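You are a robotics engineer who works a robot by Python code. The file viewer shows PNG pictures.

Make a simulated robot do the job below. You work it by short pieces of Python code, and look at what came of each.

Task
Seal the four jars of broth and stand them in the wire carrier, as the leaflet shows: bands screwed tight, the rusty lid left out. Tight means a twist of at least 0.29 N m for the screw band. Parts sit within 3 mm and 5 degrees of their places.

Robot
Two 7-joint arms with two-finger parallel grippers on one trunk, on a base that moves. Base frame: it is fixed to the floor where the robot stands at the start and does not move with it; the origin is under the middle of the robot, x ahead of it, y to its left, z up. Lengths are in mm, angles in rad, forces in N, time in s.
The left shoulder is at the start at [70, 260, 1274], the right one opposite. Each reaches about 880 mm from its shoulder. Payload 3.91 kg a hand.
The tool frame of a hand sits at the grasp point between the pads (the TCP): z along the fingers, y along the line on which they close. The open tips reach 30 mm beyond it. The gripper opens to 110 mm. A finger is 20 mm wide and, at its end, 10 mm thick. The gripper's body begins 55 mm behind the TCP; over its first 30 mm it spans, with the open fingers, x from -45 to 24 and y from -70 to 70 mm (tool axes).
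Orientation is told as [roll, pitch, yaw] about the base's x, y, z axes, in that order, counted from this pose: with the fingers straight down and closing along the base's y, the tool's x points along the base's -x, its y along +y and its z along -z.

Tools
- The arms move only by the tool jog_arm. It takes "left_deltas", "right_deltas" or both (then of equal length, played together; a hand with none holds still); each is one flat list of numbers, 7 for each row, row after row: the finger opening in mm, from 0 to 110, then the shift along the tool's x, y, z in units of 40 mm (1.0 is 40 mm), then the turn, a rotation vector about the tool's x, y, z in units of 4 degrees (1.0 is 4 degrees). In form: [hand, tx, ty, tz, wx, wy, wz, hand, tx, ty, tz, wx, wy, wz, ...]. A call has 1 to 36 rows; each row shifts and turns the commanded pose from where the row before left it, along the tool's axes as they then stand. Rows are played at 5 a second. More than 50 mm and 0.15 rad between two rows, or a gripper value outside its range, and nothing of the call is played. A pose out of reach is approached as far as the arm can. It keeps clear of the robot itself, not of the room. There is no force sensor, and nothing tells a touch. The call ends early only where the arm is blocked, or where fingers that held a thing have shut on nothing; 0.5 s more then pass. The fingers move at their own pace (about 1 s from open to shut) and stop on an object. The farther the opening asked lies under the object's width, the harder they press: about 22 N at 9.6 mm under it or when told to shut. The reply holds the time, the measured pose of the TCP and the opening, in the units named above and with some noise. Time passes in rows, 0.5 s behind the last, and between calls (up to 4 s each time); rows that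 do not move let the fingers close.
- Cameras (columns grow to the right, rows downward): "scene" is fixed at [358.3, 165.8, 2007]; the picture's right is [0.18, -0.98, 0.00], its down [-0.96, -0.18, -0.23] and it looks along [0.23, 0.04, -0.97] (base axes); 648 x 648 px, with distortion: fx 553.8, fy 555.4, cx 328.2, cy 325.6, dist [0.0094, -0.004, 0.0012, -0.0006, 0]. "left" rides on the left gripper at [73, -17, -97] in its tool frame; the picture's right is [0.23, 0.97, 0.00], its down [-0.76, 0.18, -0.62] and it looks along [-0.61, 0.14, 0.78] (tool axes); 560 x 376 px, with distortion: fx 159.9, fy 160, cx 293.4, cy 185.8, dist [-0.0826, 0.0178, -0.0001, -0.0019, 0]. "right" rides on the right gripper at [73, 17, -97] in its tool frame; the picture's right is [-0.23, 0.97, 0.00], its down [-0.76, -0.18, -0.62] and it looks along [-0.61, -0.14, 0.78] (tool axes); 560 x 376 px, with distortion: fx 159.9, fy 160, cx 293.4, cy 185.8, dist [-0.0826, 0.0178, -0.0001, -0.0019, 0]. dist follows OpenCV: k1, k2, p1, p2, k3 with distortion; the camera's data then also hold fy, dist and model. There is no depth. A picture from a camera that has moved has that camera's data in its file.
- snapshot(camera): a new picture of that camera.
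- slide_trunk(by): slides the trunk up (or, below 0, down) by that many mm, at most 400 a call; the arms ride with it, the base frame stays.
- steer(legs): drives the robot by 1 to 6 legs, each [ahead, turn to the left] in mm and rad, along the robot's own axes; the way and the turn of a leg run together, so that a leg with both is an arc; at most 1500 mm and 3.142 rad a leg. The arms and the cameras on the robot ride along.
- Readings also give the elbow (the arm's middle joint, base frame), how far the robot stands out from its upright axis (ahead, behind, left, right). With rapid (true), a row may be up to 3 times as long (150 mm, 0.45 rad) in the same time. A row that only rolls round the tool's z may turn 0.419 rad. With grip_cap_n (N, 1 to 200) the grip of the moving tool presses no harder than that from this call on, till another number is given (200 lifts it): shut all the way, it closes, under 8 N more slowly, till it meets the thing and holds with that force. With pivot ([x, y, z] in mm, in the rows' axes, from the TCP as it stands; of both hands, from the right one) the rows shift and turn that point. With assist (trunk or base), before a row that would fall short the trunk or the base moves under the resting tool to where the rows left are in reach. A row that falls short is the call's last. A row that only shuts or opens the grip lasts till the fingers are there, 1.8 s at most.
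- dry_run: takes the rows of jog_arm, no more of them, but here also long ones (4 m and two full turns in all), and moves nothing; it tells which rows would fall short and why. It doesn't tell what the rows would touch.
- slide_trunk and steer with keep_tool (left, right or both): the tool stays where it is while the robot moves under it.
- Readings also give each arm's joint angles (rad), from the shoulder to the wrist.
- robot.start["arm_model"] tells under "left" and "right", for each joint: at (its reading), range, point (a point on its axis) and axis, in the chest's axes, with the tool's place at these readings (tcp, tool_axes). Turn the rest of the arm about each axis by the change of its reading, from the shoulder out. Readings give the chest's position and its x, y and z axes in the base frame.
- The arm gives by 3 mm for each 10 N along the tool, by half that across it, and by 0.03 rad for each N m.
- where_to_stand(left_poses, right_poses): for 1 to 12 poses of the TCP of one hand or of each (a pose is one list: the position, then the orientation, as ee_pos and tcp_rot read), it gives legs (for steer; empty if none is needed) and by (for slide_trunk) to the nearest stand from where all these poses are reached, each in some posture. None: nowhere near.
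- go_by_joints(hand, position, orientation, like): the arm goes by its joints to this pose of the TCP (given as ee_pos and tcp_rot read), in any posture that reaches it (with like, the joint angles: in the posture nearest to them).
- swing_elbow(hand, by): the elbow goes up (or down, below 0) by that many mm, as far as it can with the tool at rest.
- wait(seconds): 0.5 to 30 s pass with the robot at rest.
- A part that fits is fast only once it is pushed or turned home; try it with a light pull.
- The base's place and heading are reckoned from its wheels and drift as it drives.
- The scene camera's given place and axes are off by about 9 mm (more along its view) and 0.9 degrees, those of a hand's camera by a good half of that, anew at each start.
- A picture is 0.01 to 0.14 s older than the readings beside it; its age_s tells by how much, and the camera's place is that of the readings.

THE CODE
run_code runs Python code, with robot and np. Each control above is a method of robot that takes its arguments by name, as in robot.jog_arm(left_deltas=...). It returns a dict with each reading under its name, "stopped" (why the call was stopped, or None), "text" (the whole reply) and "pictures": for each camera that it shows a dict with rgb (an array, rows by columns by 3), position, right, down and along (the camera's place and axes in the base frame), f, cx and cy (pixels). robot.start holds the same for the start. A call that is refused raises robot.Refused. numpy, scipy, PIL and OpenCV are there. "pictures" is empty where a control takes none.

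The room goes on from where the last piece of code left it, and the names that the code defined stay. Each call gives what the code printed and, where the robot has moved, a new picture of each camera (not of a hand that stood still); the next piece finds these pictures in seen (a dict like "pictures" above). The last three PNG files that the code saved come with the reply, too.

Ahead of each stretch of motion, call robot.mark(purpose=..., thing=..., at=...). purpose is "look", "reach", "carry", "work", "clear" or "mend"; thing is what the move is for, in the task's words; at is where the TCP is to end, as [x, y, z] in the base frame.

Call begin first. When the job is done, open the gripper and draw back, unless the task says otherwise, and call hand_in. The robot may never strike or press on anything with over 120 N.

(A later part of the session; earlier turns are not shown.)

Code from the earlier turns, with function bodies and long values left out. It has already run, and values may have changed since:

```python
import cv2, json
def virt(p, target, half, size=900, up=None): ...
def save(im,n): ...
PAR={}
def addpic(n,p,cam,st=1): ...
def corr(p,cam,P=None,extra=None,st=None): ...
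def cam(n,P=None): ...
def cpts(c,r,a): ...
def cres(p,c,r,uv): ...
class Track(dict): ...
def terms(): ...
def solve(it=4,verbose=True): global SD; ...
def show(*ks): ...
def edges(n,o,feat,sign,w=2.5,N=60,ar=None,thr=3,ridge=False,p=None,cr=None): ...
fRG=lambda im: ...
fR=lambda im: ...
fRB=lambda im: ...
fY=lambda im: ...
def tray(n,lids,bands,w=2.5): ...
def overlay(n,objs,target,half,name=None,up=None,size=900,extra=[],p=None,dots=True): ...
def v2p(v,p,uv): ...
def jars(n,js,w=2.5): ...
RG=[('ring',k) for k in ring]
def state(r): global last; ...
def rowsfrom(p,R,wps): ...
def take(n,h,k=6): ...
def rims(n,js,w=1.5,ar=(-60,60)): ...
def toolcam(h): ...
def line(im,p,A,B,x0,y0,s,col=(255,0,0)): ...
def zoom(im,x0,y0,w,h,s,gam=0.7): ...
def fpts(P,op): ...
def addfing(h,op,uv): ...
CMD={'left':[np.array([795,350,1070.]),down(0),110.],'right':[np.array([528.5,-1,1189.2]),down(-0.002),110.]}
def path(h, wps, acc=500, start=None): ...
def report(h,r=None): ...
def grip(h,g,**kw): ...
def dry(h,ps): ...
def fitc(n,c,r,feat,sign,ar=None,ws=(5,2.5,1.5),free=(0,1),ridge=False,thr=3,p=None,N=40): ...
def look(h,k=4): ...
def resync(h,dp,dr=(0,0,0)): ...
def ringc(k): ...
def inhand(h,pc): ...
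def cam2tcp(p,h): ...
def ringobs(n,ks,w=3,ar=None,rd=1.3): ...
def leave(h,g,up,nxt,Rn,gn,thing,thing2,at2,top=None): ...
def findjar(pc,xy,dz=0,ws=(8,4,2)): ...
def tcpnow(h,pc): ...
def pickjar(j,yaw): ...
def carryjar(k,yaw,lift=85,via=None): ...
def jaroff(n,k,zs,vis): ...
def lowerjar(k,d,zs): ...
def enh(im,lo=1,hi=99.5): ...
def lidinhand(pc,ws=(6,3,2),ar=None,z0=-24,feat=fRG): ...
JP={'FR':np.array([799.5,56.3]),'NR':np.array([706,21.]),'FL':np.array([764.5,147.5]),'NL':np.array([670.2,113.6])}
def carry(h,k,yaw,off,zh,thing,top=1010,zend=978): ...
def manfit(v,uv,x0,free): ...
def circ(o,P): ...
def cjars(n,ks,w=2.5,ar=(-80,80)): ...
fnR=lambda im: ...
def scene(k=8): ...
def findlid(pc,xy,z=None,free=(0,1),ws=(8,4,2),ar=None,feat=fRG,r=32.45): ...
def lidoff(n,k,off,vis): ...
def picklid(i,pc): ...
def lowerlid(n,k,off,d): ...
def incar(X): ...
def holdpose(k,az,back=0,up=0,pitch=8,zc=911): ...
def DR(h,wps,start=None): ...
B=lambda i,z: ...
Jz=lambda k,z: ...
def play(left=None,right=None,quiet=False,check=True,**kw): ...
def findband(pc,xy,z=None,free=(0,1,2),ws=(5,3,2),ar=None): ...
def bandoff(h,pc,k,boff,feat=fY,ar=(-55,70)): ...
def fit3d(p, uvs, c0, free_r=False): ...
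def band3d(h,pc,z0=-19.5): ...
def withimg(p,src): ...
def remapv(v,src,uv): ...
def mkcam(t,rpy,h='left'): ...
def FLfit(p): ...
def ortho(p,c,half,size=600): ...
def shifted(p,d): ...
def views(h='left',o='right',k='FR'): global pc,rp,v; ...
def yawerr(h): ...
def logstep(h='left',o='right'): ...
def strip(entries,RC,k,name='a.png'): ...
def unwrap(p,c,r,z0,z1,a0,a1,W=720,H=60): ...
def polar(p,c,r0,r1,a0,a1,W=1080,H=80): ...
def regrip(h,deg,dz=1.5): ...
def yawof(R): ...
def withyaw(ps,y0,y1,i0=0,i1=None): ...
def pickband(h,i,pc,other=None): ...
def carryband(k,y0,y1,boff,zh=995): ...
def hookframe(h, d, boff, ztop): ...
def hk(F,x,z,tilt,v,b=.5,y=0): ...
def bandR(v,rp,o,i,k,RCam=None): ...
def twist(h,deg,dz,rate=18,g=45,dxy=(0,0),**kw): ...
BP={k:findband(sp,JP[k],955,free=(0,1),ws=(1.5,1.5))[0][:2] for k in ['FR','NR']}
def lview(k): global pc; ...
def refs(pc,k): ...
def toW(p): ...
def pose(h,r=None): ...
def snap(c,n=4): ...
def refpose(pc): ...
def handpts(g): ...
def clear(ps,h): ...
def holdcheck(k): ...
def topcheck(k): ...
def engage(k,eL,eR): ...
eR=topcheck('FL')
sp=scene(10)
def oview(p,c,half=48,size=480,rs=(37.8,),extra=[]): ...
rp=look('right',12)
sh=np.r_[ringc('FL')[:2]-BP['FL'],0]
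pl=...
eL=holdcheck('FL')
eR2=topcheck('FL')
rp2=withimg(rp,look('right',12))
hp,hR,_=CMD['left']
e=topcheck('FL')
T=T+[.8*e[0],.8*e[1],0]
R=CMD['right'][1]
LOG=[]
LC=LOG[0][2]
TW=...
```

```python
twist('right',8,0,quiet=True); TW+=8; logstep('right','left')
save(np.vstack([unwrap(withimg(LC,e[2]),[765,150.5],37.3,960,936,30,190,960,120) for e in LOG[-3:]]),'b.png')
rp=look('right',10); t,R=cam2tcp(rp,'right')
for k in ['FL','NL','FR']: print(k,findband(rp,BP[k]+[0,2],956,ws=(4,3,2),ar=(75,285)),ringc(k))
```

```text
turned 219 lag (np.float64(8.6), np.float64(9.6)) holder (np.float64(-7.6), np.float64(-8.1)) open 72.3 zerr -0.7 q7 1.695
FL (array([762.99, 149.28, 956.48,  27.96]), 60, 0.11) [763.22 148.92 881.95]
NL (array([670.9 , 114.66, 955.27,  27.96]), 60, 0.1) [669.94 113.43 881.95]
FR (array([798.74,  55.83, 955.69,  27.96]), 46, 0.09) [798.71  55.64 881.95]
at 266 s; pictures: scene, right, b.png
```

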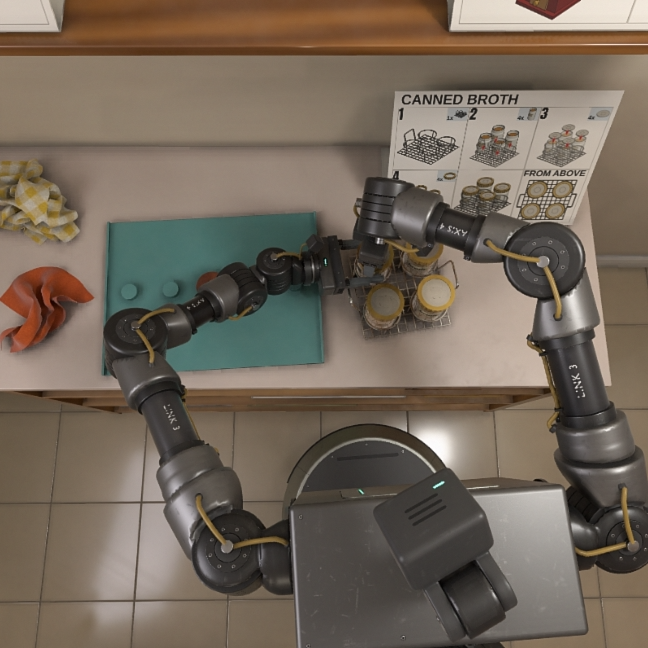

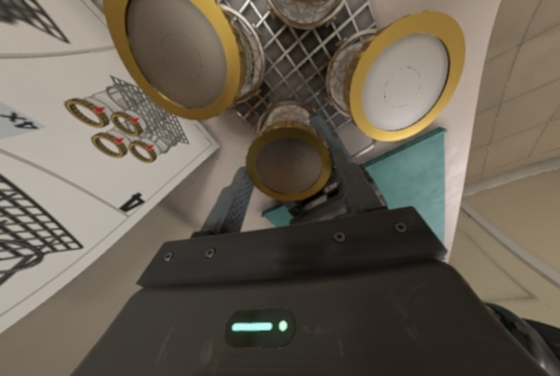

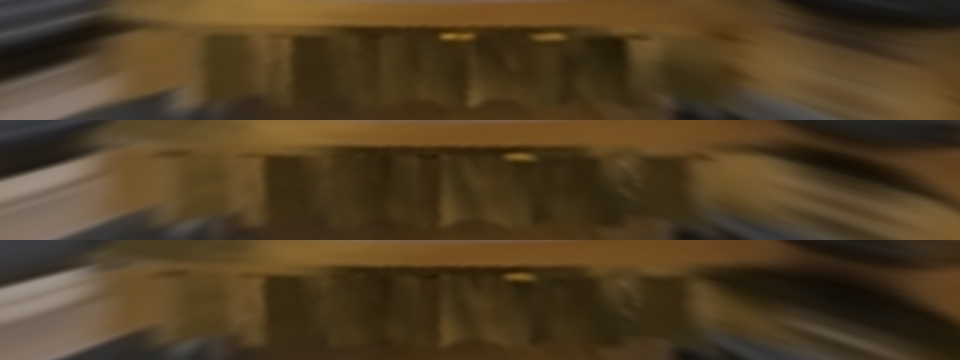

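```python
p,R,_=CMD['right']; p=p.copy(); y0=yawof(R)-360; print(y0)
robot.mark(purpose='clear',thing='screw band',at=[690,-130,1070])
play(right=[(p,R,86)]*3,left=[tuple(CMD['left'][:2])+(g,) for g in (45,45,86)],quiet=True)
rp=look('right',8)
for k in ['FL','NL','FR']: print(k,findband(rp,BP[k]+[0,2],956,ws=(4,3,2),ar=(75,285)),ringc(k))
hp,hR,_=CMD['left']
pl=path('left',[dict(p=hp-70*hR[:,2]+[0,0,14],g=86,v=100,b=10),dict(p=hp-135*hR[:,2]+[-15,0,60],g=110,v=140)],acc=300)
pr=path('right',[dict(p=[p[0],p[1],1025],g=86,v=120,b=18),dict(p=[690,-130,1070],g=110,v=200)],acc=350)
pr=withyaw(pr,y0,y0+8*(len(pr)-3),2)
print(clear(pl,'left'),clear(pr,'right'))
play(left=pl,right=pr)
sp=scene(16); pc=look('left',12); rp=look('right',12)
for k in JP:
    a=findband(sp,ringc(k),955.3,free=(0,1),ws=(1.5,1.5)); b=findband(pc,ringc(k)[:2]+[.5,1],955.5,ws=(3,2),ar=(80,280)); print(k,a,'off',a[0][:2]-ringc(k)[:2],'left cam',b)
print('rusty',findlid(sp,PAR['lid3'],ws=(2,1.5)),PAR['lid3'])
overlay(None,RG,[740,80,920],130,'a.png',p=sp,extra=[(np.r_[ringc(k)[:2],955.3],28) for k in JP],size=800)
save(virt(pc,[734,85,915],115,1000,[0,0,1])['rgb'],'b.png')
save(virt(rp,[734,85,915],125,800,[0,0,1])['rgb'],'c.png')
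```

```text
-276.0
FL (array([765.1 , 150.12, 956.12,  27.96]), 60, 0.1) [763.22 148.92 881.95]
NL (array([672.29, 114.96, 956.12,  27.96]), 60, 0.09) [669.94 113.43 881.95]
FR (array([800.79,  57.39, 956.14,  27.96]), 48, 0.1) [798.71  55.64 881.95]
rows 12 deg/row 8.0
[(8, 880), (9, 886), (13, 892), (24, 899), (34, 909), (53, 926), (74, 942), (88, 953), (93, 957)] [(6, 953), (16, 973), (34, 992), (42, 1000), (48, 1006), (54, 1012), (60, 1018), (67, 1024), (74, 1030), (84, 1036), (92, 1039), (95, 1040)]
left t 271.4 pos [695.14 290.74 991.7 ] err [-0.61  0.77 -2.09] roterr(mrad) [4. 0. 6.] open 109.9 q [ 1.48  0.91 -1.95  1.77  0.16  0.59 -1.84] stopped None
right t 271.4 pos [ 689.44 -125.74 1070.  ] err [-0.56  4.26  0.  ] roterr(mrad) [ 1.  1. -2.] open 109.9 q [ 2.33  0.63 -2.06  2.2  -1.2   0.48  0.63] stopped None
FR (array([799.21,  55.96, 955.3 ,  27.96]), 60, 0.1) off [0.5  0.32] left cam (array([805.41,  46.93, 951.84,  27.96]), 60, 0.15)
NR (array([706.23,  19.89, 955.3 ,  27.96]), 60, 0.11) off [ 0.81 -0.26] left cam (array([708.78,   9.89, 951.49,  27.96]), 60, 0.08)
FL (array([763.5 , 149.65, 955.3 ,  27.96]), 60, 0.1) off [0.29 0.73] left cam (array([764.95, 152.88, 956.64,  27.96]), 60, 0.08)
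NL (array([669.47, 114.34, 955.3 ,  27.96]), 60, 0.19) off [-0.46  0.91] left cam (array([670.94, 114.95, 955.09,  27.96]), 60, 0.1)
rusty (array([658.31, 478.04, 866.38,  32.45]), 15, 0.2) [659.54 478.08]
at 271 s; pictures: scene, right, left, a.png, b.png, c.png
```

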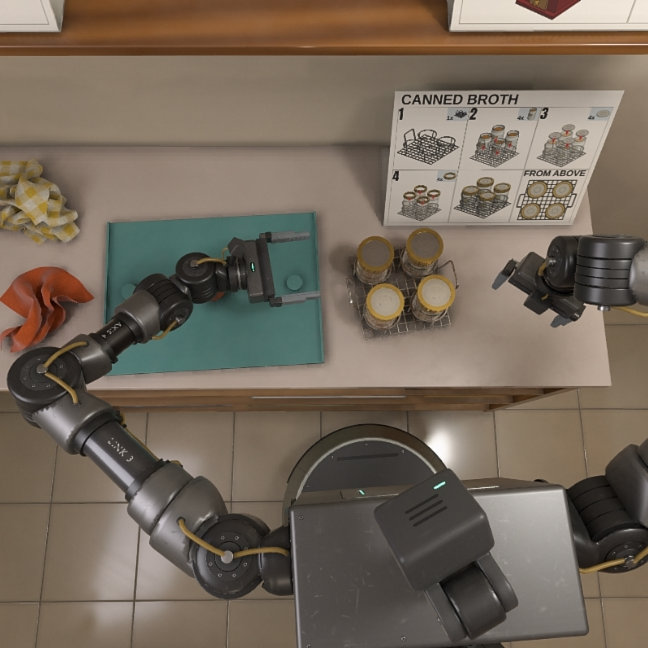

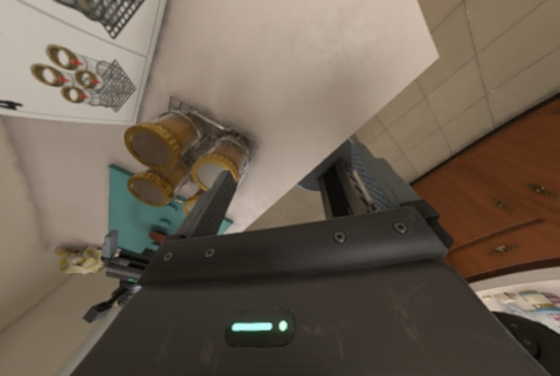

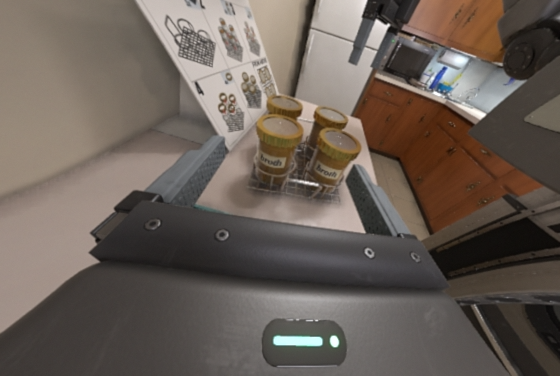

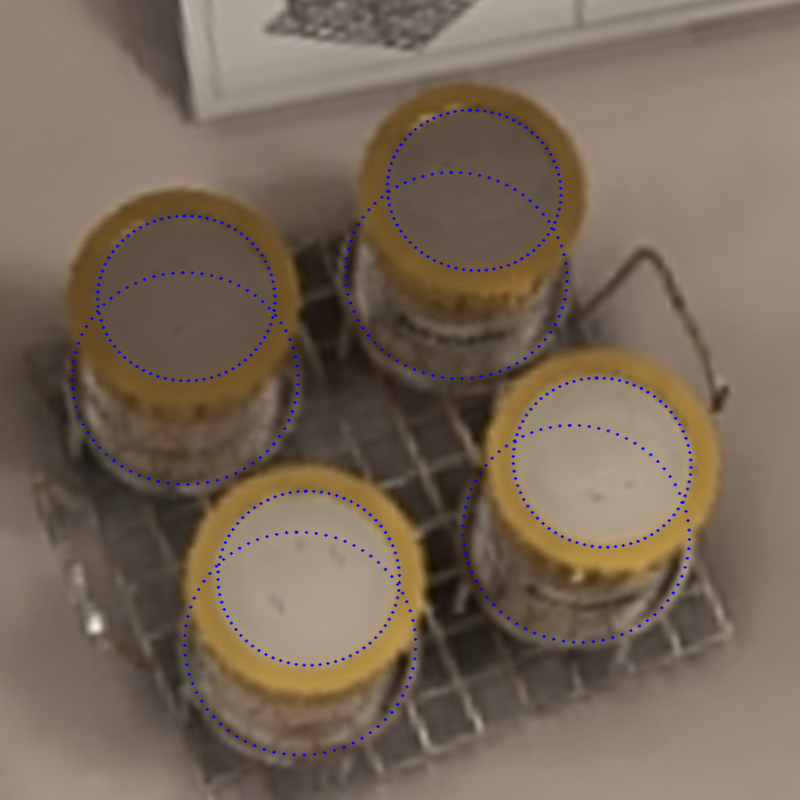

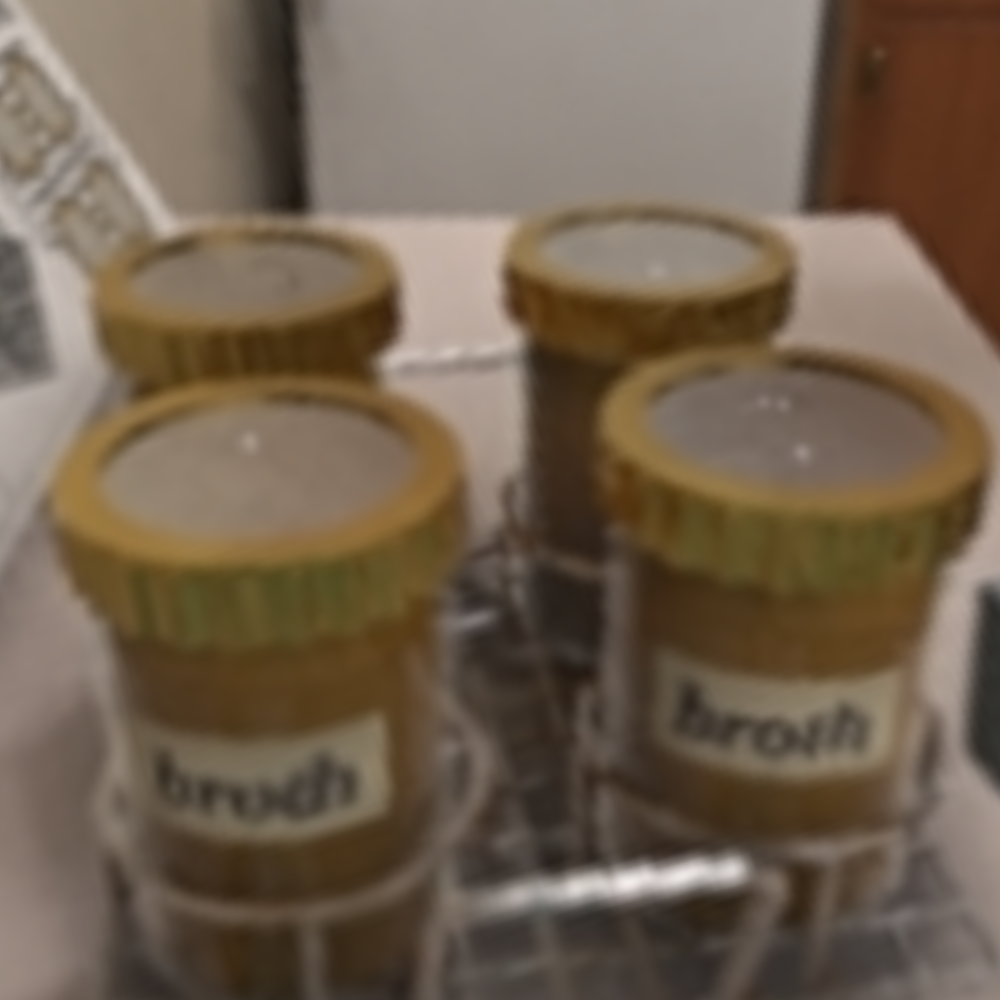

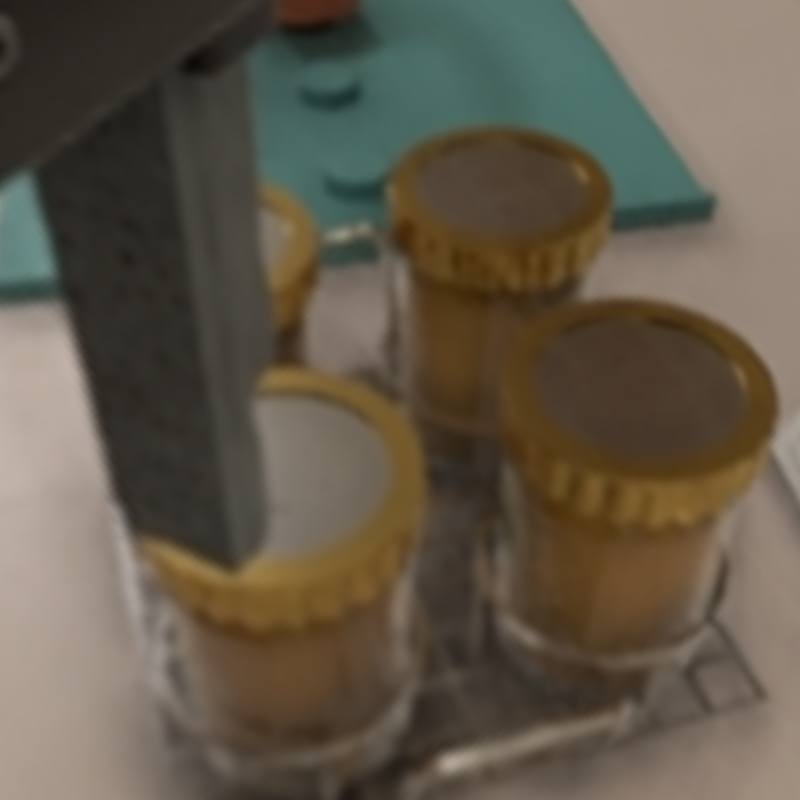

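Request:
hand_in()

```text
Handed in.
```

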